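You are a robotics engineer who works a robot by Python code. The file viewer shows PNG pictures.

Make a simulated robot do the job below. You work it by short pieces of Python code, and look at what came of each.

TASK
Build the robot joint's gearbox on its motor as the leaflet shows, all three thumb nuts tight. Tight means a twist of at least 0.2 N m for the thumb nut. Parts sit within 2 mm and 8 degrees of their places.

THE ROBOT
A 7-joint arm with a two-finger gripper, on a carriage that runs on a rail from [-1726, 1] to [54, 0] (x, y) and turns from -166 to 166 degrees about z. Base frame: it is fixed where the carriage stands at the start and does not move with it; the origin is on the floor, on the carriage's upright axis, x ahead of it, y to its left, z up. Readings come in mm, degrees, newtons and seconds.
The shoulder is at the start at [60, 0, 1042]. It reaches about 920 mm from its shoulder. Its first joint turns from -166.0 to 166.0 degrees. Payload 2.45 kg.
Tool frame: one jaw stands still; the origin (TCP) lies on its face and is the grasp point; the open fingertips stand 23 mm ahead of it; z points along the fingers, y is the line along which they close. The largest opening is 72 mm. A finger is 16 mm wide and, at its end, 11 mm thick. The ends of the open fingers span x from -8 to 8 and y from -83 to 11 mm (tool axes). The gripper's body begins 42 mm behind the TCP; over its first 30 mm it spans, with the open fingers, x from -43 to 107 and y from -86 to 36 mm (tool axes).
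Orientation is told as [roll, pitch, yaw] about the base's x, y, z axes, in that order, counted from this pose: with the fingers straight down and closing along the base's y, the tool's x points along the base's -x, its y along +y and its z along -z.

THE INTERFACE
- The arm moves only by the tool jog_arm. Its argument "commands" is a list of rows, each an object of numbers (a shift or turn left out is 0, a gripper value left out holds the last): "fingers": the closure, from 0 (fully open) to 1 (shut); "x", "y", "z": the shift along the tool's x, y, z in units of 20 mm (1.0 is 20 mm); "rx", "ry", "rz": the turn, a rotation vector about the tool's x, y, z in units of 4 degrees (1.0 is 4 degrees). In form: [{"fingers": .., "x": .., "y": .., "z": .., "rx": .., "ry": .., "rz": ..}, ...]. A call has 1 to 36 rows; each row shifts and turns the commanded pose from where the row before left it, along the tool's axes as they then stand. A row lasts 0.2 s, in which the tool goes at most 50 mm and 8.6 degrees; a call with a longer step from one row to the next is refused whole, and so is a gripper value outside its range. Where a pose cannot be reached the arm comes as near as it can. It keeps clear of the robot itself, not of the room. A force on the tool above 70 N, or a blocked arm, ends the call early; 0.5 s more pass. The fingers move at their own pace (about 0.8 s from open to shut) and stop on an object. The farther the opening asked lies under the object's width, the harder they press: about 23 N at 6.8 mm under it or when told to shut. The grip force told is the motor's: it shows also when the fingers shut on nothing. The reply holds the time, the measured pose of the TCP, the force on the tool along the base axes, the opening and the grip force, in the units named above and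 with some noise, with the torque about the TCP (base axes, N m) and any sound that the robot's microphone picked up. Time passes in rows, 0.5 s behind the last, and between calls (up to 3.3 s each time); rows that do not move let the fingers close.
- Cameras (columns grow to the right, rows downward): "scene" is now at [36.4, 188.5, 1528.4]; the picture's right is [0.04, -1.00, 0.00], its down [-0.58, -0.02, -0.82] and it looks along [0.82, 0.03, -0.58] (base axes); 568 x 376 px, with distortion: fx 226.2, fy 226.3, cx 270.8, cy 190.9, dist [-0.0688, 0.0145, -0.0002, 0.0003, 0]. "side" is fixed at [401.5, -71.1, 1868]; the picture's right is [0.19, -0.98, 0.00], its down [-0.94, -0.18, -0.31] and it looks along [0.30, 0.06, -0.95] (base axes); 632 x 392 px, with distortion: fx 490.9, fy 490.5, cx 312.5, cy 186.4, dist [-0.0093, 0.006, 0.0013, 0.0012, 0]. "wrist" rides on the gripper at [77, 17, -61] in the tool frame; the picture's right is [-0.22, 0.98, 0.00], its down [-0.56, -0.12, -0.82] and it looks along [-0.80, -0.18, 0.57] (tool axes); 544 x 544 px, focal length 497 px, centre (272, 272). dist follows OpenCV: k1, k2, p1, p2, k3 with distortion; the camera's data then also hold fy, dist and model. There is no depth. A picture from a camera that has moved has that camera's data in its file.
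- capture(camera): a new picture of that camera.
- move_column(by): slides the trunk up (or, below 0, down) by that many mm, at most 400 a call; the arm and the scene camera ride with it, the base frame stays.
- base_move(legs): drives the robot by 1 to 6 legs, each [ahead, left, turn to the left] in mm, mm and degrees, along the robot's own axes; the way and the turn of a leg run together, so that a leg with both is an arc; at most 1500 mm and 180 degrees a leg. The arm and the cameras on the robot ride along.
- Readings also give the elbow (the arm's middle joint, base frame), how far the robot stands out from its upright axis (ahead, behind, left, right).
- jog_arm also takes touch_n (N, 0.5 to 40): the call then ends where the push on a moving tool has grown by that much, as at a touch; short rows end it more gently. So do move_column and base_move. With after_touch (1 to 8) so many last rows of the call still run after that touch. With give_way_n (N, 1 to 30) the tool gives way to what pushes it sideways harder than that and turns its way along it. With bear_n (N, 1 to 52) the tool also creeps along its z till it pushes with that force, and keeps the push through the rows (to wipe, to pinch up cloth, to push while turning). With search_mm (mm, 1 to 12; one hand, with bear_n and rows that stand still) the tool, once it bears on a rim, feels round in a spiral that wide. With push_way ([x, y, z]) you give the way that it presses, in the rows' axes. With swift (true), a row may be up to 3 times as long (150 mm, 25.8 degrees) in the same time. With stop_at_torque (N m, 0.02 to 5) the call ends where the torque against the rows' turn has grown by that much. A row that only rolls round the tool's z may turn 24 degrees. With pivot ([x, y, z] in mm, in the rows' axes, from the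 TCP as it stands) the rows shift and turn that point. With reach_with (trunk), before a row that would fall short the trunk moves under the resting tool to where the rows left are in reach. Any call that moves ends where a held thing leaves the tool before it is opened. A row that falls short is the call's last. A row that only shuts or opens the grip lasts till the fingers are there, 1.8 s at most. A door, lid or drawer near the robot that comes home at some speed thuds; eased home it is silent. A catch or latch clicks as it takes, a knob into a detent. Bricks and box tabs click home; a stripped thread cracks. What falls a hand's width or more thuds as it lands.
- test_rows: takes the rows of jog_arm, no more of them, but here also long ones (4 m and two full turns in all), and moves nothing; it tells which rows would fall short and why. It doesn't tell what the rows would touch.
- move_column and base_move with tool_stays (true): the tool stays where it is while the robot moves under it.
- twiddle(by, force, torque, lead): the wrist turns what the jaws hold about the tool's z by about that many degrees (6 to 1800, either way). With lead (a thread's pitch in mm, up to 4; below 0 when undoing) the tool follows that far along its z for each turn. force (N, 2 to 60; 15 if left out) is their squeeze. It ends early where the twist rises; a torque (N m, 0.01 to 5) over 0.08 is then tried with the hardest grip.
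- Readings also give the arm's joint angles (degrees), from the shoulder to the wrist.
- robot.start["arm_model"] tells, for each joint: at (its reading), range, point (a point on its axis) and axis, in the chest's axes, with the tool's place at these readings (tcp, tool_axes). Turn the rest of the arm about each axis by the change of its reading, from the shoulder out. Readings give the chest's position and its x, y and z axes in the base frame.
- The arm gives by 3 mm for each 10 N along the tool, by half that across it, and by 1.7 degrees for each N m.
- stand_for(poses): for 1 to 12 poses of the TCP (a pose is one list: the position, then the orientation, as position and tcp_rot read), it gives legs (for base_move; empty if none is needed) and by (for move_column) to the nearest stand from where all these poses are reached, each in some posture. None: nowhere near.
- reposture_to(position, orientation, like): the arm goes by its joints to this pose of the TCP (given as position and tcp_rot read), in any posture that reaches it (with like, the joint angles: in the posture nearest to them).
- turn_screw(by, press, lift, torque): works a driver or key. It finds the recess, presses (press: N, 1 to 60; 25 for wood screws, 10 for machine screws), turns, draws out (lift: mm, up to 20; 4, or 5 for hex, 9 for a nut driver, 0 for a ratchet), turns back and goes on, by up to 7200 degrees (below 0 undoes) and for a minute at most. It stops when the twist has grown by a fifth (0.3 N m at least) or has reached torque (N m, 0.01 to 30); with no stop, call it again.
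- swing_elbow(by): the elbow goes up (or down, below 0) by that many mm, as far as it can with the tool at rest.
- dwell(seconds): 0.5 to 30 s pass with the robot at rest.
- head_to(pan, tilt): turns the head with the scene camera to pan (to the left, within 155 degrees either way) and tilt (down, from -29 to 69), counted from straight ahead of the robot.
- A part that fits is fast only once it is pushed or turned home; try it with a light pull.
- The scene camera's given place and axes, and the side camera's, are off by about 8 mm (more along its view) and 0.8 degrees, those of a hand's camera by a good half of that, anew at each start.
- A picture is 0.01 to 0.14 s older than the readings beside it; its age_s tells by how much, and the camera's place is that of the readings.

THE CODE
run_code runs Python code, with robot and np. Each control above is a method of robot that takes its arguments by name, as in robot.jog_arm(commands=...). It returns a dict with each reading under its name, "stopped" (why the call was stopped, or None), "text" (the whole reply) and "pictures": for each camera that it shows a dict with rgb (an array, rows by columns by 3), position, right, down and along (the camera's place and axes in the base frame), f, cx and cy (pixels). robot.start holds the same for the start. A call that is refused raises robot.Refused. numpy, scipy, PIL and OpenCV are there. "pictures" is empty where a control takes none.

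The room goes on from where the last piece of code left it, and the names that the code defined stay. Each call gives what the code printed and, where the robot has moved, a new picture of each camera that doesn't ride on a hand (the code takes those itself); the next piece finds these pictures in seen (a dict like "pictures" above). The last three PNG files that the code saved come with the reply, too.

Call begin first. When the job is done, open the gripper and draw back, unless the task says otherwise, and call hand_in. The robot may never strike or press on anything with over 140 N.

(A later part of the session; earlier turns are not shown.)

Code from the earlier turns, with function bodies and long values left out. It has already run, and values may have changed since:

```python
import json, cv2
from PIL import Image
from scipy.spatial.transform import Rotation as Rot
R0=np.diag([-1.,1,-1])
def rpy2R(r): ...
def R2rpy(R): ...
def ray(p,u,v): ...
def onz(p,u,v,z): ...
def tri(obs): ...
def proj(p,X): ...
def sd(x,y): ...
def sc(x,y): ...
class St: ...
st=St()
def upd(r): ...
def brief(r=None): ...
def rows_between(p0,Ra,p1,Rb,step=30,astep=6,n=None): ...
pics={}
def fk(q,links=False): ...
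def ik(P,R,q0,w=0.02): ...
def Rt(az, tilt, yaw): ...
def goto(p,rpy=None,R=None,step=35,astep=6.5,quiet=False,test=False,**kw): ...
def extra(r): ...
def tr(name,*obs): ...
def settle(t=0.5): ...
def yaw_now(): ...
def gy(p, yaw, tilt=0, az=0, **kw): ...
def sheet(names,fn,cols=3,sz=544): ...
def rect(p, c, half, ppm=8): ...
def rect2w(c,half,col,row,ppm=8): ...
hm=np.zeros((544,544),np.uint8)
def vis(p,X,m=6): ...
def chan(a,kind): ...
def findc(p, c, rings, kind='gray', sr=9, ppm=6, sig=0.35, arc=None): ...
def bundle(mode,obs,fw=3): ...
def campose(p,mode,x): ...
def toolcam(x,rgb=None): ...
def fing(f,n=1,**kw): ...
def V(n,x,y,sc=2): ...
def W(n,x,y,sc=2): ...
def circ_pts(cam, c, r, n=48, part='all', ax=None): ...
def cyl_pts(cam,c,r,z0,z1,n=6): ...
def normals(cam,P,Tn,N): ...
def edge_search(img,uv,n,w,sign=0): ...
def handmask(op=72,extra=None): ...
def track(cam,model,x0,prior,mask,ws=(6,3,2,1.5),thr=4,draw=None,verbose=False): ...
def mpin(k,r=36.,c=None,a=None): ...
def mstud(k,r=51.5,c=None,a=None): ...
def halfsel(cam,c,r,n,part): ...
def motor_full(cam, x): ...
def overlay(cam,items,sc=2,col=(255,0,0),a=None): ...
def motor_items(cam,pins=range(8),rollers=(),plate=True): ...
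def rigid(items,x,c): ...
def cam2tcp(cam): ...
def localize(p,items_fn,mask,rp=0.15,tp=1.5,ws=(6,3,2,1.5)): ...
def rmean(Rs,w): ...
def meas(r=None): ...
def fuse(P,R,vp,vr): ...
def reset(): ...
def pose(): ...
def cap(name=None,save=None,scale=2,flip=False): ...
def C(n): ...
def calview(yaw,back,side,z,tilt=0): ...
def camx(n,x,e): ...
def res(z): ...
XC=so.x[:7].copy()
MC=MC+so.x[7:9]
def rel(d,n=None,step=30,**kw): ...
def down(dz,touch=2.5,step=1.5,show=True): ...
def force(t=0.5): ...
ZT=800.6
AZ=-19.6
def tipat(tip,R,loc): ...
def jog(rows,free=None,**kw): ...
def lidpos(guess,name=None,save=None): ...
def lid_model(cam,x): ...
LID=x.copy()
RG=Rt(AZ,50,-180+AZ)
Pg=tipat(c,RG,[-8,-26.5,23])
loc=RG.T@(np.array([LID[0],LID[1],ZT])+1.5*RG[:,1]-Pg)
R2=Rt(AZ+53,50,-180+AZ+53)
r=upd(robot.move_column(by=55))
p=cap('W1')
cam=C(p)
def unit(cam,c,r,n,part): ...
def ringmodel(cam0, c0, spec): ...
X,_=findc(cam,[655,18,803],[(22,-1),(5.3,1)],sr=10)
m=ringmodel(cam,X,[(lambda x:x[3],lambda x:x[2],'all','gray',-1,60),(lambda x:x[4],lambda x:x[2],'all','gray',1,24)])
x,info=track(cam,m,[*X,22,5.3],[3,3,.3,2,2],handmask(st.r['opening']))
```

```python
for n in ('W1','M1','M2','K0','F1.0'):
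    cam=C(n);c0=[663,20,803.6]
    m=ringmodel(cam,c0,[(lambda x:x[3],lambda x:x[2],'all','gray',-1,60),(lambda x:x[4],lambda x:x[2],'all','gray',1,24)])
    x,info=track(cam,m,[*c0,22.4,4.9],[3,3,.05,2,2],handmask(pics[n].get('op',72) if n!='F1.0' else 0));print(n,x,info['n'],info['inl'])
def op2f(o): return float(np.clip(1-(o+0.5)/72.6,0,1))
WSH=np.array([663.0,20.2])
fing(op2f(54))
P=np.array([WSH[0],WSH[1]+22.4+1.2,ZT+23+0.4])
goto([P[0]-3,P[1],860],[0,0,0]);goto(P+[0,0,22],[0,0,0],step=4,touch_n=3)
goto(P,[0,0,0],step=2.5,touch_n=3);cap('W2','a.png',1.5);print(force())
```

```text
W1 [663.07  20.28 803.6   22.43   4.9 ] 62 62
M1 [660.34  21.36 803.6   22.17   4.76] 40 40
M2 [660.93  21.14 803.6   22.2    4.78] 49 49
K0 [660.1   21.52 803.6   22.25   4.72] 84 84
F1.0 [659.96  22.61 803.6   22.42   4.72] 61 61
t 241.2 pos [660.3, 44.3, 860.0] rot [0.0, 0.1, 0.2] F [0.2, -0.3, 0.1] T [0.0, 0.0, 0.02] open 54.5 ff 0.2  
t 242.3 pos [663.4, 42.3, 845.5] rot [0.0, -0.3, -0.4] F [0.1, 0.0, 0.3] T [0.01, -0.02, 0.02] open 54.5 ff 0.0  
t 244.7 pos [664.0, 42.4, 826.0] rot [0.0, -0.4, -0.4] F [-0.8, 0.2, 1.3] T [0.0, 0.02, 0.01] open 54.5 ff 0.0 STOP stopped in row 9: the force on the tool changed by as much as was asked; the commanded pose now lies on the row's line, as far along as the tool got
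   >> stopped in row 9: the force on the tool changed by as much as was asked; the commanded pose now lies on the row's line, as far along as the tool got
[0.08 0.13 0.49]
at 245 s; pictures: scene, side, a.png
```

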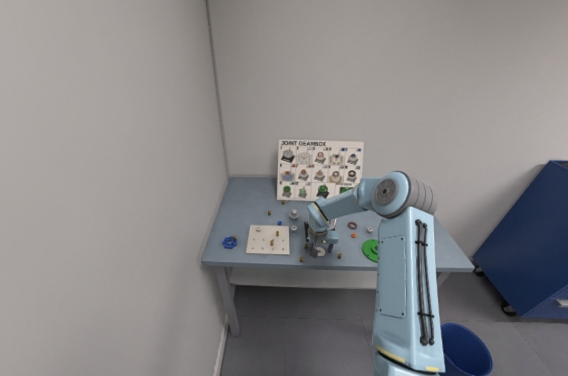

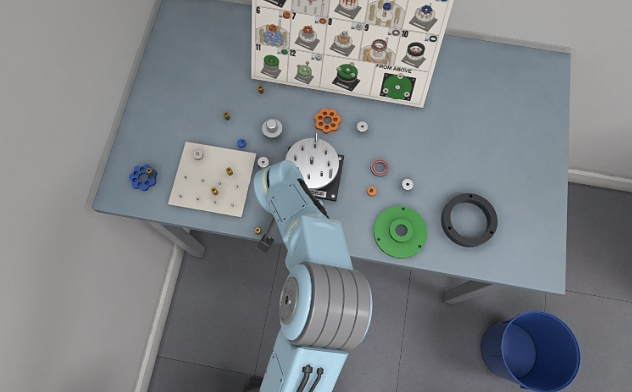

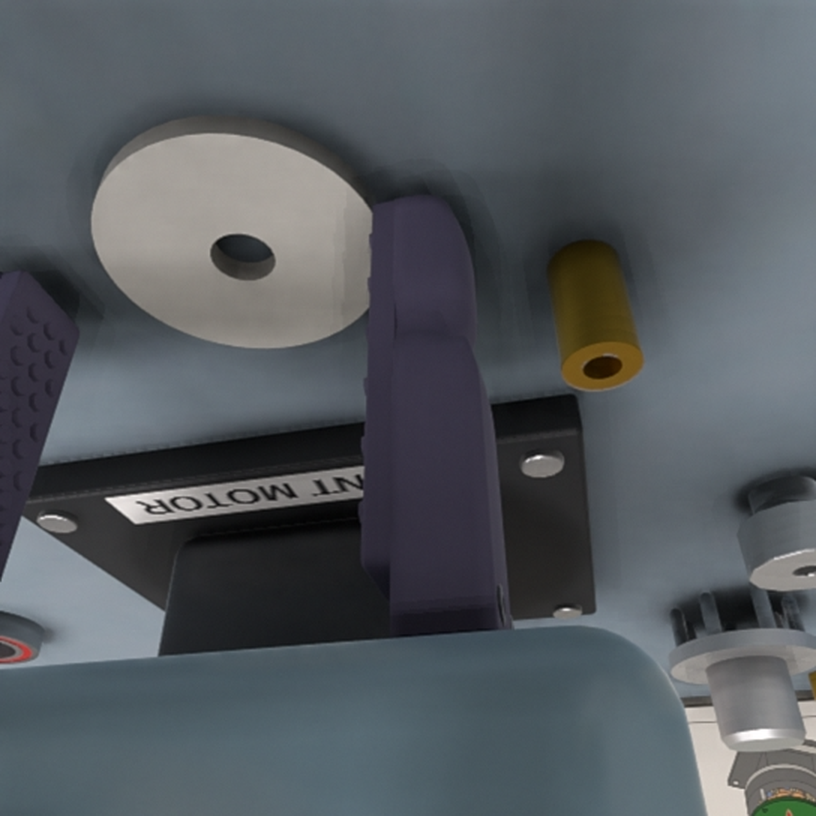

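```python
print(st.P,R2rpy(st.R),st.r['position'],st.r['tcp_rot'],fk(st.r['joint angles'])[0],R2rpy(fk(st.r['joint angles'])[1]),st.r['chest position'],st.r['chest axes'],st.r['joint angles'])
for n in('W1','W2'):
    p=pics[n];print(n,'filter',p['tcp'][0],R2rpy(p['tcp'][1]),'cam',cam2tcp(campose(p,'cam',XC))[0],R2rpy(cam2tcp(campose(p,'cam',XC))[1]))
def tcam(p):
    # camera in a frame 'U' fixed to the tool, with U = base axes when the tool is upright at yaw 0
    tc=toolcam(XC,p['rgb'])
    return dict(tc,position=R0@tc['position'],right=R0@tc['right'],down=R0@tc['down'],along=R0@tc['along'])
cam=tcam(pics['W2']);c0=[-2,-22,-23]
m=ringmodel(cam,c0,[(lambda x:x[3],lambda x:x[2],'all','gray',-1,60),(lambda x:x[4],lambda x:x[2],'all','gray',1,24)])
x,info=track(cam,m,[*c0,22.25,4.75],[3,3,3,.1,2],handmask(54),ws=(12,6,3,2,1.5));print(x,info['n'],info['inl'])
Image.fromarray(overlay(cam,m(cam,x))).save('a.png')
```

```text
[663.07  42.7  827.26] [ 0.03 -0.36 -0.4 ] [664.0, 42.3, 826.0] [0.0, -0.4, -0.4] [662.15  43.   828.51] [ 0.05 -0.33 -0.39] [50.7, 0.4, 1018.1] [[1.0, 0.0, 0.0], [0.0, 1.0, 0.0], [0.0, 0.0, 1.0]] [15.3, 53.8, 30.7, 95.2, -51.0, 48.4, 22.2]
W1 filter [622.46  41.63 869.97] [0.   0.05 0.09] cam [624.6   41.85 870.77] [0.07 0.08 0.28]
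W2 filter [663.07  42.7  827.26] [ 0.03 -0.36 -0.4 ] cam [663.85  43.59 828.26] [-0.02 -0.41 -0.29]
[ -0.85 -22.25 -23.32  22.24   4.93] 73 73
at 245 s; pictures: a.png
```

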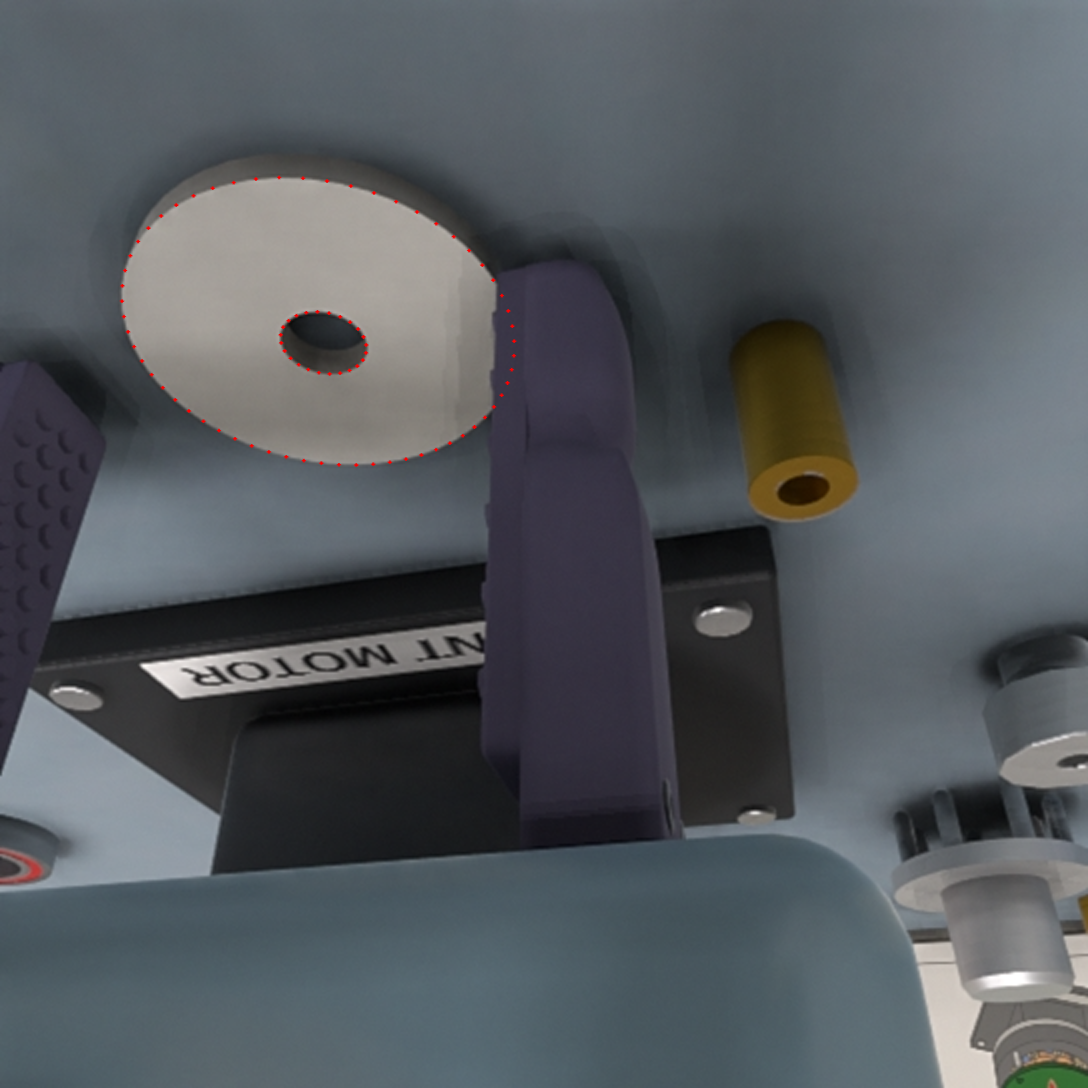

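```python
rel([0,0,2]);rel([-1,1.8,0]);brief()
r=down(9,touch=2.5,step=.7);print(st.P)
rel([0,0,0.4]);print(force())
fing(op2f(47),1);fing(1,2);brief()
rel([0,0,4],n=2);rel([-8,0,30],n=3);brief()
p=cap('W3');cam=tcam(p);c0=[0,-22,-19.5]
m=ringmodel(cam,c0,[(lambda x:x[3],lambda x:x[2],'all','gray',-1,60),(lambda x:x[4],lambda x:x[2],'all','gray',1,24)])
x,info=track(cam,m,[*c0,22.25,4.9],[3,3,3,.1,2],handmask(st.r['opening']),ws=(12,6,3,2,1.5));print(x,info['n'],info['inl'])
Image.fromarray(overlay(cam,m(cam,x))).save('a.png')
```

```text
t 246.3 pos [661.3, 43.2, 829.5] rot [0.0, -0.4, -0.4] F [-0.8, 1.2, 1.0] T [-0.01, -0.01, 0.0] open 54.5 ff 0.2  
t 249.0 pos [662.7, 43.4, 823.2] rot [0.0, -0.4, -0.4] F [0.2, -0.3, -0.5] T [-0.02, 0.02, -0.02] open 54.5 ff 0.0 STOP stopped in row 11: the force on the tool changed by as much as was asked; the commanded pose now lies on the row's line, as far along as the tool got
   >> stopped in row 11: the force on the tool changed by as much as was asked; the commanded pose now lies on the row's line, as far along as the tool got
[662.37  43.86 823.97]
[-0.26  0.16  0.07]
t 251.4 pos [662.7, 43.4, 823.2] rot [0.0, -0.4, 0.1] F [-0.4, -0.2, 0.1] T [0.0, 0.01, 0.0] open 42.7 ff 22.9  
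t 253.1 pos [654.0, 45.0, 858.7] rot [0.0, -0.4, 0.1] F [0.3, 0.5, -0.3] T [-0.02, 0.02, 0.02] open 42.7 ff 23.2  
[ -0.35 -22.26 -19.32  22.25   4.97] 49 49
at 253 s; pictures: scene, side, a.png
```

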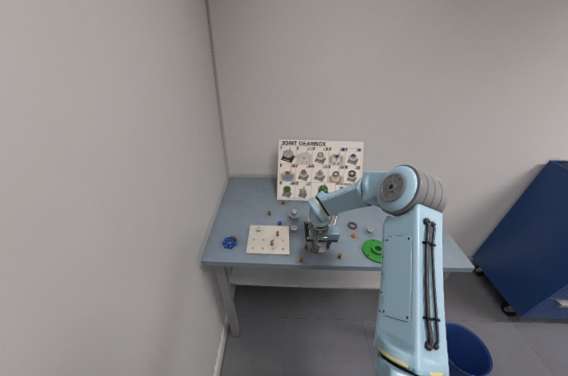

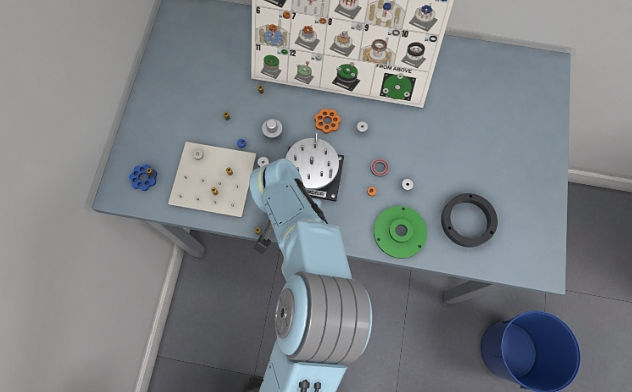

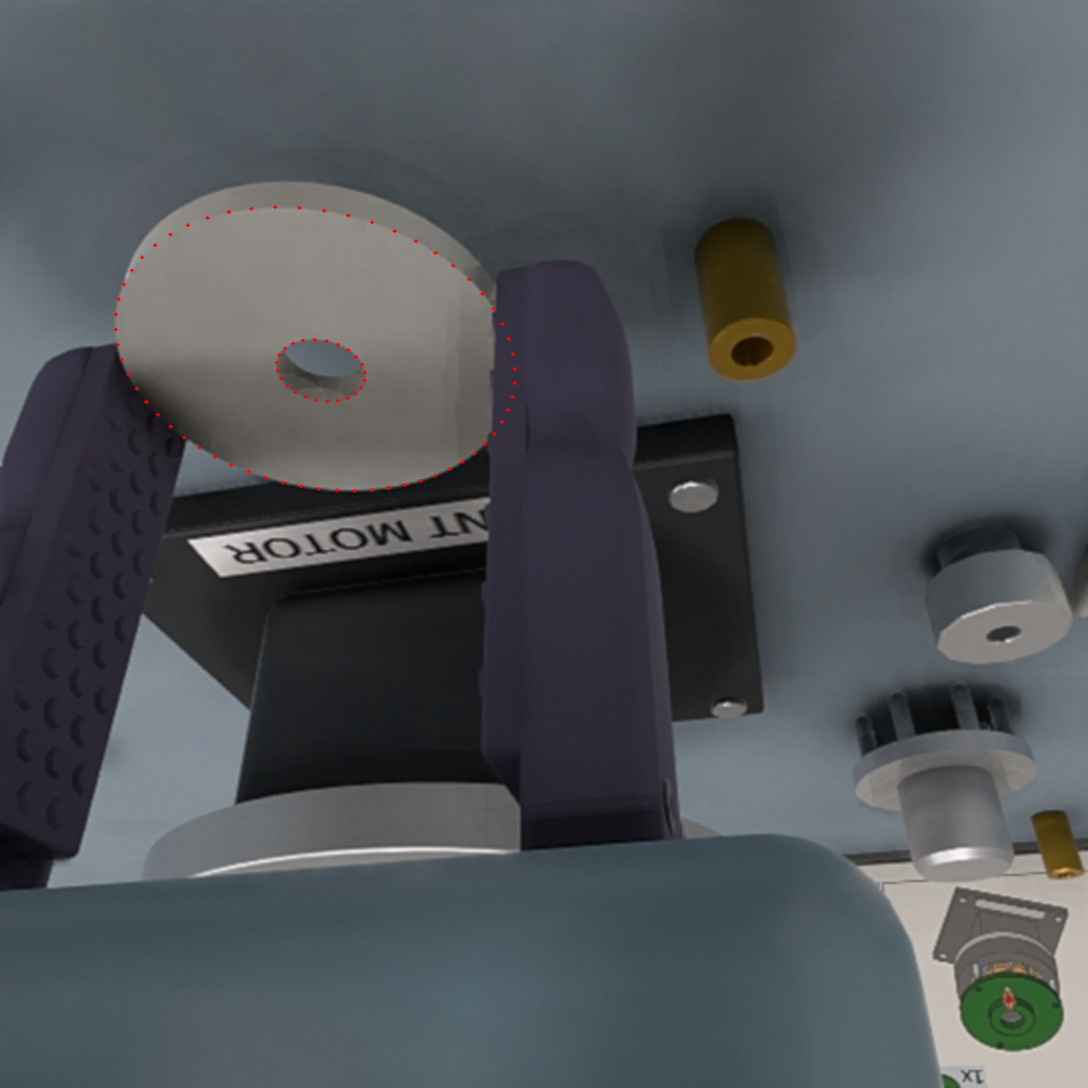

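```python
def U2T(v): return R0.T@np.array(v,float)
def cylhull(c,r,z0,z1):
    th=np.linspace(0,2*np.pi,24,endpoint=False)
    return [U2T([c[0]+r*np.cos(t),c[1]+r*np.sin(t),z]) for t in th for z in(z0,z1)]
def align(locU,target,items_fn,hull,yaw=None,it=3,tol=0.2,name='A',z=None,save='a.png',rp=0.15):
    """bring the held point locU (U frame) over target xy, judged by the picture"""
    for i in range(it):
        settle();p=cap(name);mask=handmask(st.r['opening'],hull)
        c2,x,info=localize(p,items_fn,mask,rp=rp)
        P,R=cam2tcp(c2);Q=P+R@U2T(locU);e=np.array(target[:2])-Q[:2]
        print('  held at',Q,'err',e,'rpy',R2rpy(R),'corr',x[:3],'inl',info['inl'],'/',info['n'])
        st.P,st.R=P,R;st.vp=.03;st.vr=.005
        if np.linalg.norm(e)<tol or i==it-1: break
        rel([e[0],e[1],0 if z is None else z-Q[2]],free=True)
    if save:
        a=overlay(c2,items_fn(c2));Image.fromarray(a).save(save)
    return Q,e,c2
WL=np.array([-0.35,-22.26,-23.3])
R=rpy2R([0,0,-22.5])
rel([0,0,110]);gy(tipat([*MC,945],R,U2T(WL)),-22.5)
goto(tipat([*MC,907],R,U2T(WL)),R=R,step=8)
Q,e,c2=align(WL,MC,motor_items,cylhull(WL,23,-24,-19))
```

```text
t 255.6 pos [777.5, 25.6, 968.4] rot [-0.2, 0.1, -22.3] F [0.6, 0.0, 0.2] T [-0.03, 0.01, 0.03] open 42.7 ff 22.6  
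t 257.0 pos [777.9, 24.6, 929.0] rot [-0.1, 0.2, -22.8] F [0.7, 0.1, 0.2] T [0.0, 0.0, 0.02] open 42.7 ff 22.3  
  held at [769.86   5.29 906.24] err [-0.61 -0.46] rpy [ -0.33  -0.04 -22.84] corr [-0.81 -0.15  0.81] inl 59 / 65
  held at [768.86   4.28 906.26] err [0.4  0.55] rpy [ -0.35  -0.07 -22.86] corr [0.23 0.55 0.06] inl 59 / 67
  held at [768.79   5.26 906.24] err [ 0.46 -0.43] rpy [ -0.32  -0.08 -22.83] corr [ 0.49 -0.3   0.2 ] inl 59 / 67
at 260 s; pictures: scene, side, a.png
```

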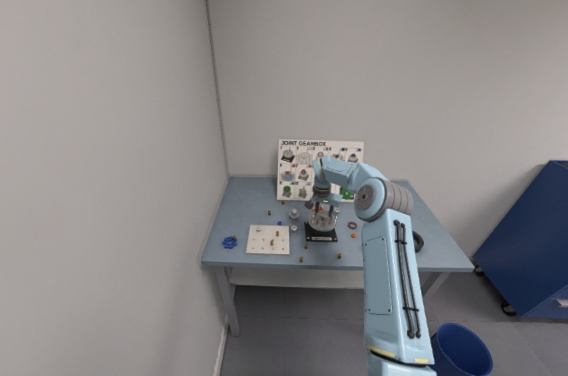

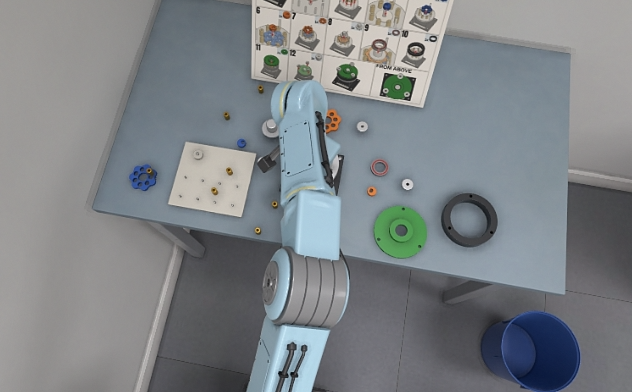

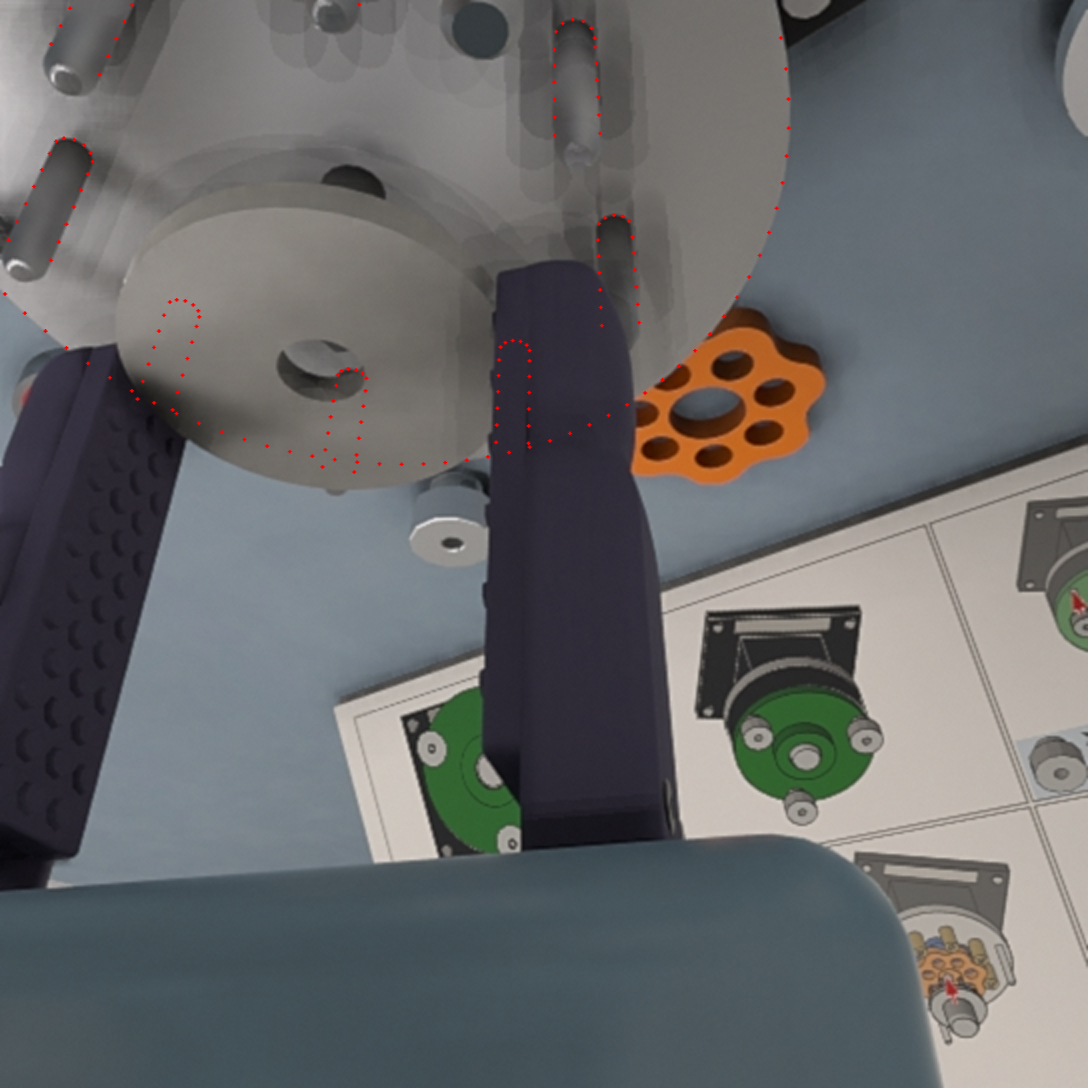

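```python
rel([0.4,-0.2,0],free=True)
Q,e,c2=align(WL,MC,motor_items,cylhull(WL,23,-24,-19),it=1,save=None)
r=down(10,touch=4,step=0.8);print(st.P+st.R@U2T(WL),force())
Q,e,c2=align(WL,MC,motor_items,cylhull(WL,23,-24,-19),it=1)
```

```text
held at [769.81   5.29 906.19] err [-0.55 -0.46] rpy [ -0.35  -0.05 -22.84] corr [-0.43 -0.1  -0.01] inl 60 / 67
t 263.5 pos [778.7, 25.2, 918.3] rot [-0.1, 0.2, -22.8] F [0.4, 0.1, -0.6] T [-0.04, 0.01, 0.03] open 42.7 ff 22.7  
[769.76   5.22 896.14] [-0.08  0.19 -0.38]
  held at [769.85   4.22 895.69] err [-0.6   0.61] rpy [ -0.28  -0.05 -22.78] corr [0.3  0.96 0.38] inl 74 / 76
at 264 s; pictures: scene, side, a.png
```

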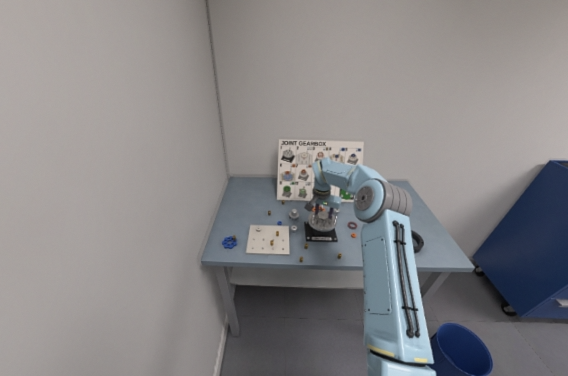

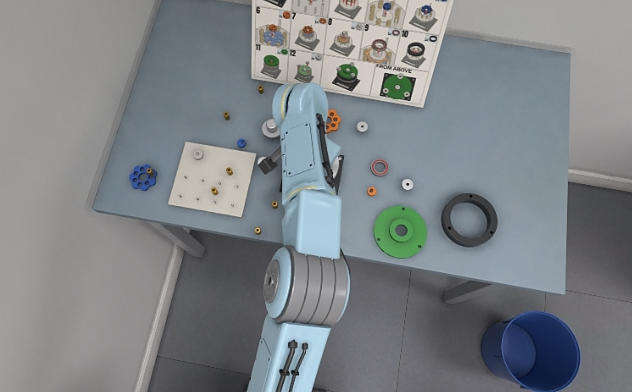

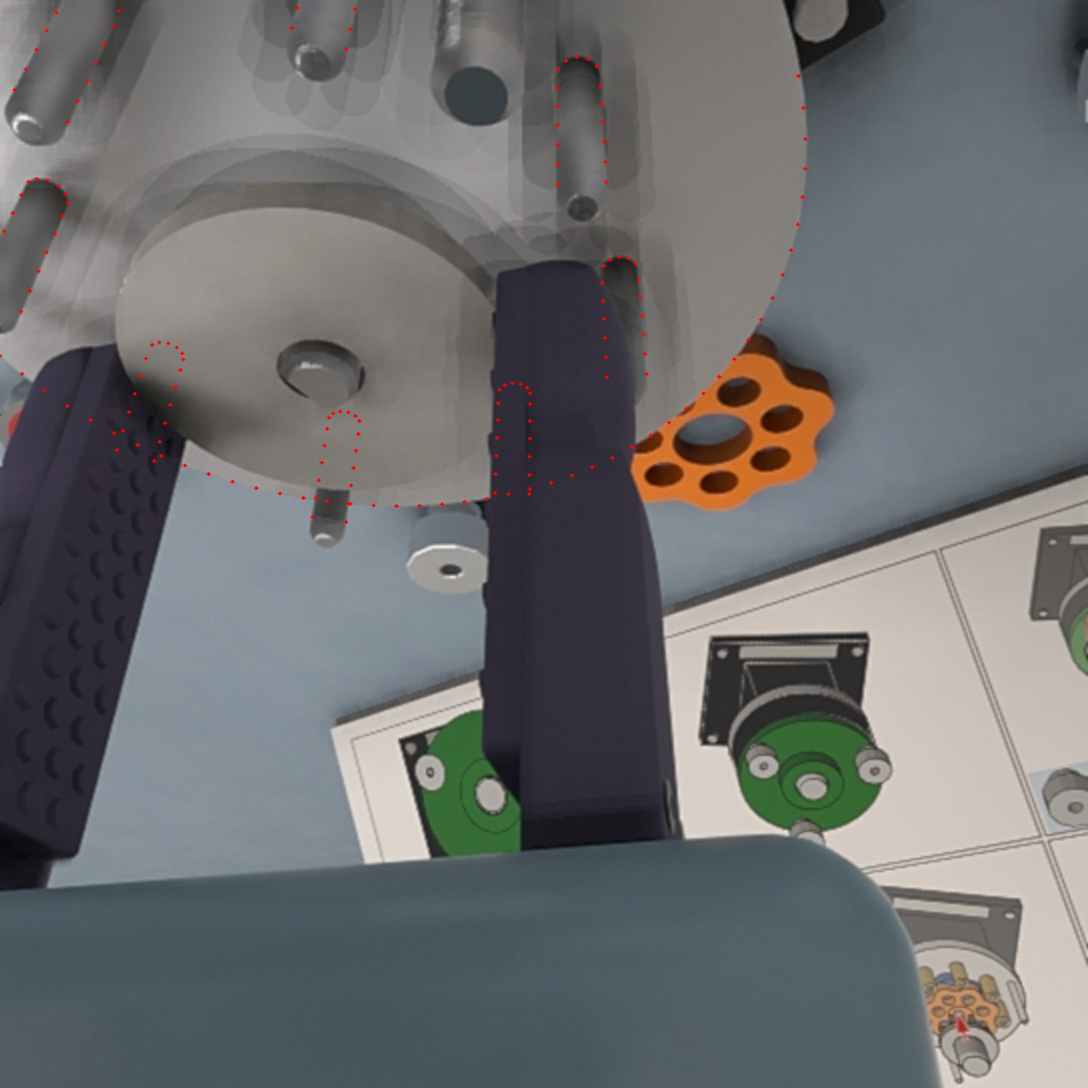

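```python
rel([-0.3,0.2,0],free=True)
r=down(16,touch=4,step=2);r=down(6,touch=3,step=.6);print(st.P+st.R@U2T(WL),force())
fing(op2f(48.5),2);brief()
rel(st.R[:,1]*1.5);rel([0,0,30],n=6);rel([0,0,35]);brief()
cap('W4','a.png',1.5)
```

```text
t 266.7 pos [778.6, 25.8, 902.8] rot [-0.2, 0.2, -22.8] F [-0.2, 0.0, -0.3] T [0.01, -0.01, -0.02] open 42.7 ff 23.3  
t 268.8 pos [778.4, 25.1, 898.2] rot [-0.3, 0.0, -22.7] F [1.0, 0.0, 2.8] T [0.03, 0.0, 0.01] open 42.7 ff 22.6  
[769.52   4.67 874.1 ] [ 0.32 -1.16  2.13]
t 270.1 pos [778.2, 25.6, 898.2] rot [-0.2, 0.0, -22.7] F [-0.3, -0.4, 2.4] T [-0.01, -0.01, 0.0] open 49.0 ff 0.1  
t 273.1 pos [779.0, 27.6, 962.2] rot [-0.2, 0.0, -22.7] F [-0.4, 0.2, -0.2] T [-0.02, -0.01, 0.04] open 49.0 ff 0.1
at 273 s; pictures: scene, side, a.png
```

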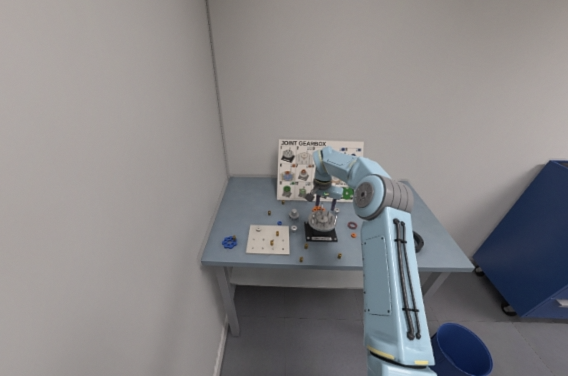

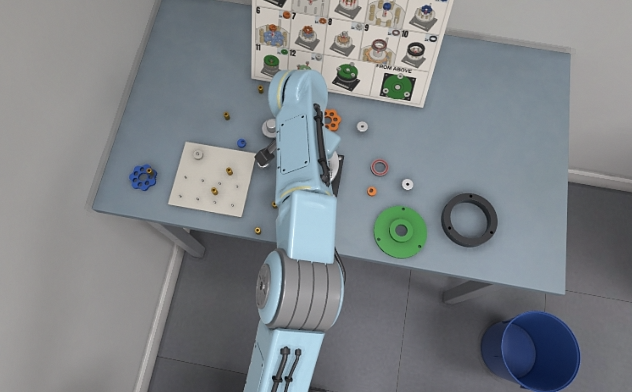

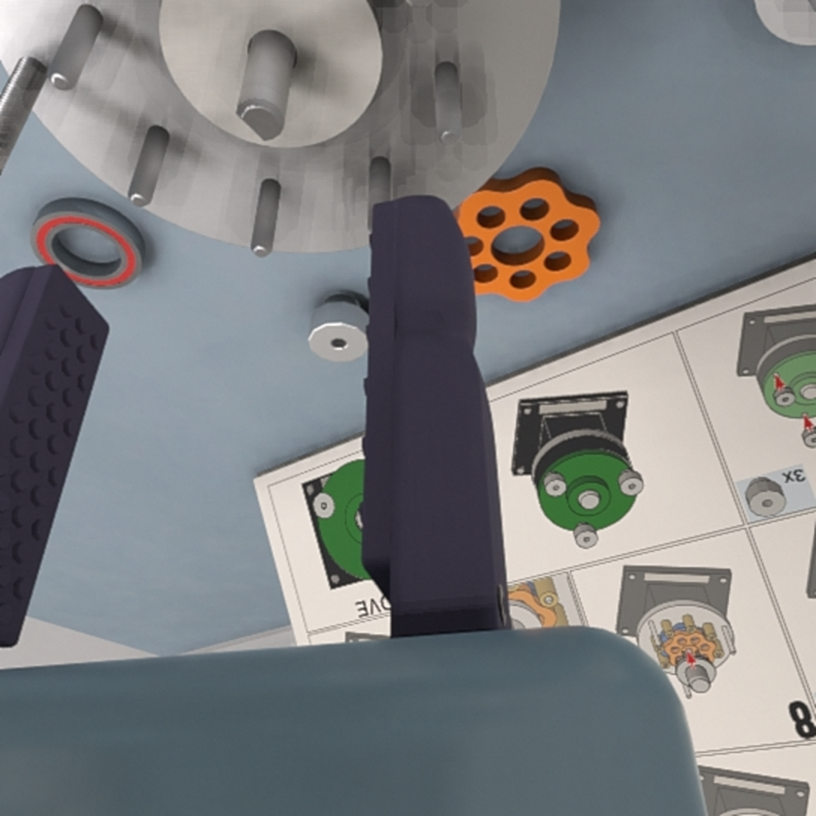

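```python
ZT=801.4;TIP=22.2
def solid_model(cam0,c0,r,h,rb=None,kd='gold',n=36,fit=()):
    # upright cylinder; x=(cx,cy,ztop[,r,h,rb])
    tt,dt=unit(cam0,c0,r,n,'all');tn,dn=unit(cam0,c0,r,n,'near');tf,df=unit(cam0,c0,r,n,'far');tb,db=unit(cam0,c0,r,20,'all')
    def m(cam,x):
        r_=x[3] if len(x)>3 else r;h_=x[4] if len(x)>4 else h;rb_=x[5] if len(x)>5 else rb
        c=np.array(x[:3]);out=[(c+df*r_,tf,df,kd,-1),(c-[0,0,h_]+dn*r_,tn,dn,kd,-1),(c+dn*r_,tn,dn,'gray',0),(*cyl_pts(cam,c,r_,c[2]-h_+1,c[2]-1,8),kd,-1)]
        if rb_: out.append((c+db*rb_,tb,db,'gray',1))
        return out
    return m
ims=[]
for n in('W1','W2','M1','S2'):
    cam=C(n);c0=[680.5,71.5,822.2];m=solid_model(cam,c0,5.6,21,2.8)
    x,info=track(cam,m,[*c0,5.6,21,2.8],[3,3,.3,1,2,1],handmask(),ws=(8,4,2,1.5));print(n,x,info['n'],info['inl'])
    u_,v_=proj(cam,x[:3]-[0,0,10])[0].astype(int);a=overlay(cam,m(cam,x),4);ims.append(a[max(0,v_*4-250):v_*4+250,max(0,u_*4-250):u_*4+250])
sheet(ims,'a.png',2,500)
def rectdist(p,x0,x1,y0,y1):
    return np.hypot(max(x0-p[0],0,p[0]-x1),max(y0-p[1],0,p[1]-y1))
def clearance(c,yaw,w,low,high,gap=4.5,back=1.2):
    a=np.radians(yaw);M=np.array([[np.cos(a),np.sin(a)],[-np.sin(a),np.cos(a)]]);best=99
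    for obs_,hw,th in((low,8.5,12.5),(high,10.5,17)):
        for q,r in obs_:
            p=M@(np.array(q)-c)
            best=min(best,rectdist(p,-hw,hw,w/2,w/2+th+back)-r,rectdist(p,-hw,hw,-w/2-th-gap,-w/2)-r)
    return best
for k in range(8):
    low=[(mpin(j),5.7) for j in range(8) if j!=k]+[(MC,4.5)];high=[(mstud(j),3) for j in range(3)]
    print(k,[(y,round(clearance(mpin(k),y,11.4,low,high),1)) for y in range(-180,151,10) if clearance(mpin(k),y,11.4,low,high)>1.0])
```

```text
W1 [679.82  72.4  822.19   5.76  20.52   2.66] 88 79
W2 [679.53  72.39 822.19   5.76  20.6    2.78] 86 86
M1 [678.9   72.07 822.2    5.61  19.96   2.7 ] 89 85
S2 [679.72  72.59 822.2    5.66  19.29   2.74] 89 86
0 [(20, np.float64(1.1))]
1 [(-170, np.float64(1.8)), (-160, np.float64(2.4)), (-150, np.float64(2.2)), (-70, np.float64(4.4)), (-60, np.float64(7.6)), (-50, np.float64(8.7)), (-40, np.float64(8.7)), (-30, np.float64(7.6)), (-20, np.float64(4.4)), (60, np.float64(2.2)), (70, np.float64(2.4)), (80, np.float64(1.8)), (100, np.float64(1.7)), (110, np.float64(4.5)), (120, np.float64(7.7)), (130, np.float64(10.2)), (140, np.float64(10.2)), (150, np.float64(7.7))]
2 [(-180, np.float64(11.3)), (-170, np.float64(9.0)), (-160, np.float64(6.1)), (-150, np.float64(2.9)), (-30, np.float64(2.6)), (-20, np.float64(6.1)), (-10, np.float64(8.3)), (0, np.float64(8.8)), (10, np.float64(8.3)), (20, np.float64(6.1)), (30, np.float64(2.6)), (110, np.float64(2.4)), (120, np.float64(2.2)), (130, np.float64(1.2)), (150, np.float64(2.9))]
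3 [(-120, np.float64(2.9)), (-110, np.float64(4.4)), (-100, np.float64(1.7)), (-80, np.float64(1.8)), (-70, np.float64(2.4)), (-60, np.float64(2.2)), (60, np.float64(2.9)), (70, np.float64(4.4))]
4 [(-160, np.float64(2.4)), (-150, np.float64(2.2)), (-140, np.float64(1.2)), (-120, np.float64(2.9)), (-110, np.float64(6.1)), (-100, np.float64(9.0)), (-90, np.float64(11.3)), (-80, np.float64(9.0)), (-70, np.float64(6.1)), (-60, np.float64(2.9)), (-40, np.float64(1.2)), (-30, np.float64(2.2)), (-20, np.float64(2.4)), (60, np.float64(2.6)), (70, np.float64(6.1)), (80, np.float64(8.3)), (90, np.float64(8.8)), (100, np.float64(8.3)), (110, np.float64(6.1)), (120, np.float64(2.6))]
5 [(-120, np.float64(2.2)), (-110, np.float64(2.4)), (-100, np.float64(1.8)), (-80, np.float64(1.7)), (-70, np.float64(4.4)), (-60, np.float64(2.9)), (110, np.float64(4.4)), (120, np.float64(2.9))]
6 [(-180, np.float64(8.8)), (-170, np.float64(8.3)), (-160, np.float64(6.1)), (-150, np.float64(2.6)), (-30, np.float64(2.9)), (-20, np.float64(6.1)), (-10, np.float64(9.0)), (0, np.float64(11.3)), (10, np.float64(9.0)), (20, np.float64(6.1)), (30, np.float64(2.9)), (50, np.float64(1.2)), (60, np.float64(2.2)), (70, np.float64(2.4)), (150, np.float64(2.6))]
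7 [(-160, np.float64(4.4)), (-150, np.float64(7.6)), (-140, np.float64(8.7)), (-130, np.float64(8.7)), (-120, np.float64(7.6)), (-110, np.float64(4.4)), (-30, np.float64(2.2)), (-20, np.float64(2.4)), (-10, np.float64(1.8)), (10, np.float64(1.7)), (20, np.float64(4.5)), (30, np.float64(7.7)), (40, np.float64(10.2)), (50, np.float64(10.2)), (60, np.float64(7.7)), (70, np.float64(4.4)), (80, np.float64(1.7)), (100, np.float64(1.8)), (110, np.float64(2.4)), (120, np.float64(2.2))]
at 273 s; pictures: a.png
```

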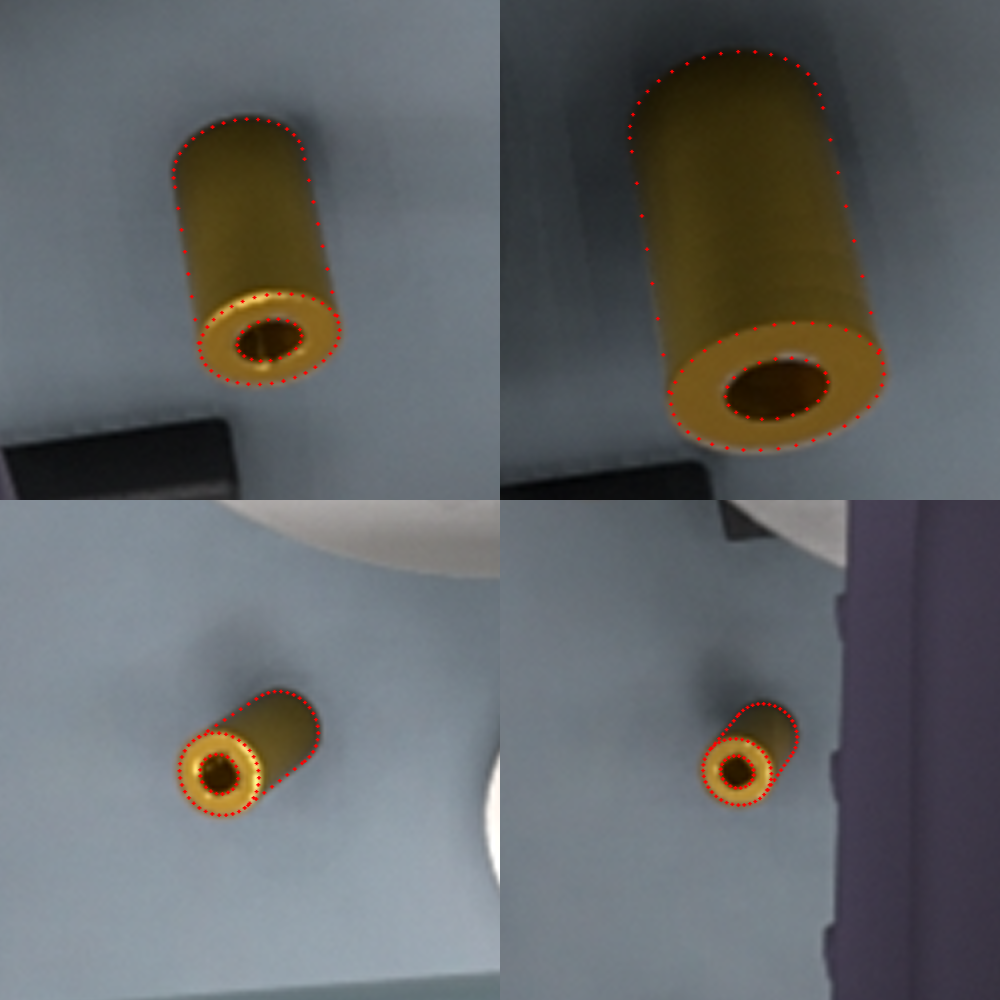

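```python
RR=5.75;RH=20.7
parts={'r1':([957,164.5],6,822.2),'r2':([873,228.5],6,822.2),'r3':([737,187],6,832.8),'r4':([685,208],6,832.8),'r5':([701,366],6,830),'r6':([679.6,72.4],6,822.2),'r7':([615,96.4],6,822.2),'r8':([636,-52.2],6,822.2),
 'n1':([771.1,117.8],13,822.2),'n2':([898.3,-89.5],13,822.2),'n3':([776.8,-209.3],13,822.2),'bear':([811,-144.1],21,809.3),'ocam':([751.3,-134.5],10,809),'bcam':([814,180],10,809),'odisc':([906.5,-6.8],33,809),'hub':([858.3,114.7],23,844),'lid':([670,-208],58,821),'ring':([733,-352],58,827),'bdisc':([685,378],33,809),'ped':([758,268],11,830)}
def toU(q,c,yaw):
    a=np.radians(yaw);return np.array([[np.cos(a),np.sin(a)],[-np.sin(a),np.cos(a)]])@(np.array(q)-c)
def pick_margin(name,yaw,w,ztip,gap=10,c=None):
    c=np.array(parts[name][0] if c is None else c,float);m=99
    for k,(q,r,zt) in parts.items():
        if k==name or zt<ztip-2: continue
        p=toU(q,c,yaw);m=min(m,rectdist(p,-10,10,w/2,w/2+18)-r,rectdist(p,-10,10,-w/2-gap-16,-w/2)-r)
    for q,r,zt in [(MC,58,903)]+[(mstud(j),4,935) for j in range(3)]:
        p=toU(q,c,yaw)-[0,w/2+1]
        if ztip+60<zt: m=min(m,rectdist(p,-110,45,-88,38)-r)
        if ztip+90<zt: m=min(m,rectdist(p,-115,58,-90,58)-r)
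        if ztip<zt: m=min(m,rectdist(p,-11,11,-w-gap-20,20)-r)
    return m
def fcam(p,Ru):
    tc=toolcam(XC,p['rgb'])
    return dict(tc,position=Ru@tc['position'],right=Ru@tc['right'],down=Ru@tc['down'],along=Ru@tc['along'])
def crop(a,cam,X,sc,h=250):
    u_,v_=(proj(cam,X)[0]*sc).astype(int);b=np.zeros((a.shape[0]+2*h,a.shape[1]+2*h,3),np.uint8);b[h:-h,h:-h]=a
    u_=int(np.clip(u_,0,a.shape[1]));v_=int(np.clip(v_,0,a.shape[0]))
    return b[v_:v_+2*h,u_:u_+2*h].copy()
shots=[]
def see_roller(c0,sz=0.3,ws=(14,8,4,2,1.5),name=None,coarse=True):
    settle();p=cap(name);cam=campose(p,'tcp',XC);c0=np.array(c0,float)
    if coarse:
        X,_=findc(cam,c0,[(RR,0),(2.8,1)],'gray',sr=7);c0=X
    m=solid_model(cam,c0,RR,RH,2.75)
    x,info=track(cam,m,c0,[3,3,sz],handmask(st.r['opening']),ws=ws[1:] if coarse else ws)
    print('  roller',x,info['inl'],'/',info['n'],'in tool',st.R.T@(x-st.P))
    shots.append(crop(overlay(cam,m(cam,x),3),cam,x-[0,0,8],3))
    return x,info
def travel(P,R,yaw,zsafe=975):
    p0=st.P.copy()
    if p0[2]<zsafe-1: rel([0,0,zsafe-p0[2]])
    y0=st.yaw;n=int(np.ceil(abs(yaw-y0)/120)) or 1;p0=st.P.copy();p1=np.array([P[0],P[1],max(zsafe,P[2])])
    Ra=st.R.copy();La=Ra@rpy2R([0,0,y0]).T;Lb=R@rpy2R([0,0,yaw]).T;dv=Rot.from_matrix(Lb@La.T).as_rotvec()
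    for i in range(1,n+1):
        Ri=Rot.from_rotvec(dv*i/n).as_matrix()@La@rpy2R([0,0,y0+(yaw-y0)*i/n])
        r=goto(p0+(p1-p0)*i/n,R=Ri,quiet=True,step=28,astep=6.5)
        if r['stopped'] or 'out of reach' in r['text']: raise RuntimeError('travel stopped')
    st.yaw=yaw
    r=goto(P,R=R,quiet=True,step=20)
    if r['stopped'] or 'out of reach' in r['text']: raise RuntimeError('travel stopped')
def pick_roller(name,yaw,tilt=0,az=0,depth=12,gap=9):
    global shots;shots=[]
    c=np.array([*parts[name][0],parts[name][2]],float);R=Rt(az,tilt,yaw)
    ey=R[:,1];fx=-np.array([R[0,0],R[1,0],0]);fx/=np.linalg.norm(fx)
    # tool point that is to lie at 'depth' under the roller's top
    gp=np.array([0,0,TIP]) if tilt==0 else np.array([0,0,TIP-3])
    def at(c,side,up=0): return c-[0,0,depth-up]+ey*(RR+side)-R@gp
    fing(op2f(2*RR+gap+8))
    travel(at(c,7,depth+14)-fx*(12 if tilt<25 else 0),R,yaw)
    c,info=see_roller(c)
    if info['inl']<35: raise RuntimeError('poor fit')
    fing(op2f(2*RR+gap))
    goto(at(c,3.5,depth+8),R=R,quiet=True,step=8);r=goto(at(c,3.5),R=R,quiet=True,step=4,touch_n=3)
    if r['stopped']: raise RuntimeError('touched')
    c,info=see_roller(c,coarse=False,ws=(8,4,2,1.5))
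    goto(at(c,0.5),R=R,quiet=True,step=1.5)
    fing(op2f(2*RR+1.0),1);fing(1,2);brief()
    st.hold=dict(Ru=st.R.copy(),yaw=yaw,top=c-st.P-ey*((c-st.P)@ey+RR))
    rel([0,0,15],n=5);rel([0,0,25],n=2)
    return held_roller()
def held_roller():
    h=st.hold;p=cap('held');cam=fcam(p,h['Ru']);c0=h['top'];m0=solid_model(cam,c0,RR,RH,2.75);ey=h['Ru'][:,1];ex=np.cross(ey,[0,0,1.])
    def m(cam,x):
        c=c0+ex*x[0]+ey*x[1]+[0,0,x[2]];Rr=Rot.from_rotvec(ey*x[3]+ex*x[4],degrees=True).as_matrix();pv=c-[0,0,8]
        return [((P-pv)@Rr.T+pv,t,N,k,s_) for P,t,N,k,s_ in m0(cam,c)]
    msk=hm.copy()
    x,info=track(cam,m,np.zeros(5),[1,.3,.4,2,.7],cv2.dilate(msk,np.ones((3,3),np.uint8)),ws=(6,3,2,1.5))
    c=c0+ex*x[0]+ey*x[1]+[0,0,x[2]];Rr=Rot.from_rotvec(ey*x[3]+ex*x[4],degrees=True).as_matrix();pv=c-[0,0,8]
    h['bot']=h['Ru'].T@(pv+Rr@[0,0,8-RH]);h['topT']=h['Ru'].T@(pv+Rr@[0,0,8])
    print('  held',x,info['inl'],'/',info['n'],'bottom in tool',h['bot'],'open',st.r['opening'])
    shots.append(crop(overlay(cam,m(cam,x),3),cam,c-[0,0,8],3));sheet(shots,'a.png',3,500)
    return x
for nm in('r6','r7','r8','r3','r4'):
    print(nm,[(y,int(pick_margin(nm,y,11.5,parts[nm][2]-12))) for y in range(-150,121,30)])
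```

```text
r6 [(-150, -19), (-120, -11), (-90, -31), (-60, -12), (-30, -4), (0, -26), (30, -37), (60, -29), (90, -51), (120, -58)]
r7 [(-150, 33), (-120, 38), (-90, 37), (-60, 41), (-30, 51), (0, 38), (30, 21), (60, 30), (90, 13), (120, -16)]
r8 [(-150, -29), (-120, -35), (-90, 10), (-60, 21), (-30, 0), (0, 17), (30, 27), (60, 0), (90, -7), (120, 2)]
r3 [(-150, 21), (-120, 17), (-90, 17), (-60, 28), (-30, 32), (0, 31), (30, 25), (60, -8), (90, 14), (120, 3)]
r4 [(-150, 25), (-120, 25), (-90, 24), (-60, 29), (-30, 39), (0, 36), (30, 21), (60, 17), (90, 17), (120, 28)]
at 273 s; pictures: none, as the robot has not moved
```

```python
def pick_margin(name,yaw,w,ztip,gap=10,c=None):
    c=np.array(parts[name][0] if c is None else c,float);m=99
    for k,(q,r,zt) in parts.items():
        if k==name or zt<ztip-2: continue
        p=toU(q,c,yaw);m=min(m,rectdist(p,-10,10,w/2,w/2+18)-r,rectdist(p,-10,10,-w/2-gap-16,-w/2)-r)
    for q,r,zt in [(MC,58,878),(MC,42,904)]+[(mstud(j),4,926) for j in range(3)]:
        p=toU(q,c,yaw)-[0,w/2+1]
        if ztip+62<zt: m=min(m,rectdist(p,-110,44,-87,37)-r)
        if ztip+92<zt: m=min(m,rectdist(p,-115,55,-90,55)-r)
        if ztip<zt: m=min(m,rectdist(p,-11,11,-w-gap-20,20)-r)
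    return m
print([(y,int(pick_margin('r6',y,11.5,811))) for y in range(-170,121,10)])
pick_roller('r8',0)
```

```text
[(-170, -21), (-160, -9), (-150, -4), (-140, -4), (-130, -2), (-120, 1), (-110, 2), (-100, -3), (-90, -11), (-80, -11), (-70, -4), (-60, -4), (-50, 0), (-40, 4), (-30, 7), (-20, 5), (-10, -1), (0, -12), (10, -25), (20, -35), (30, -34), (40, -28), (50, -26), (60, -26), (70, -30), (80, -38), (90, -48), (100, -58), (110, -58), (120, -58)]
  roller [635.73 -52.31 822.43] 77 / 83 in tool [-11.59 -13.31  35.98]
  roller [635.34 -51.19 821.92] 58 / 68 in tool [ 0.83 -7.78 10.86]
t 283.6 pos [636.2, -45.5, 831.7] rot [-0.1, 0.0, 0.1] F [-0.7, -1.4, 0.3] T [-0.04, 0.03, -0.02] open 10.6 ff 22.9  
  held [ 0.12  0.08  0.45 -0.59  0.26] 53 / 60 bottom in tool [-0.25 -5.61 30.45] open 10.6
at 286 s; pictures: scene, side, a.png
```

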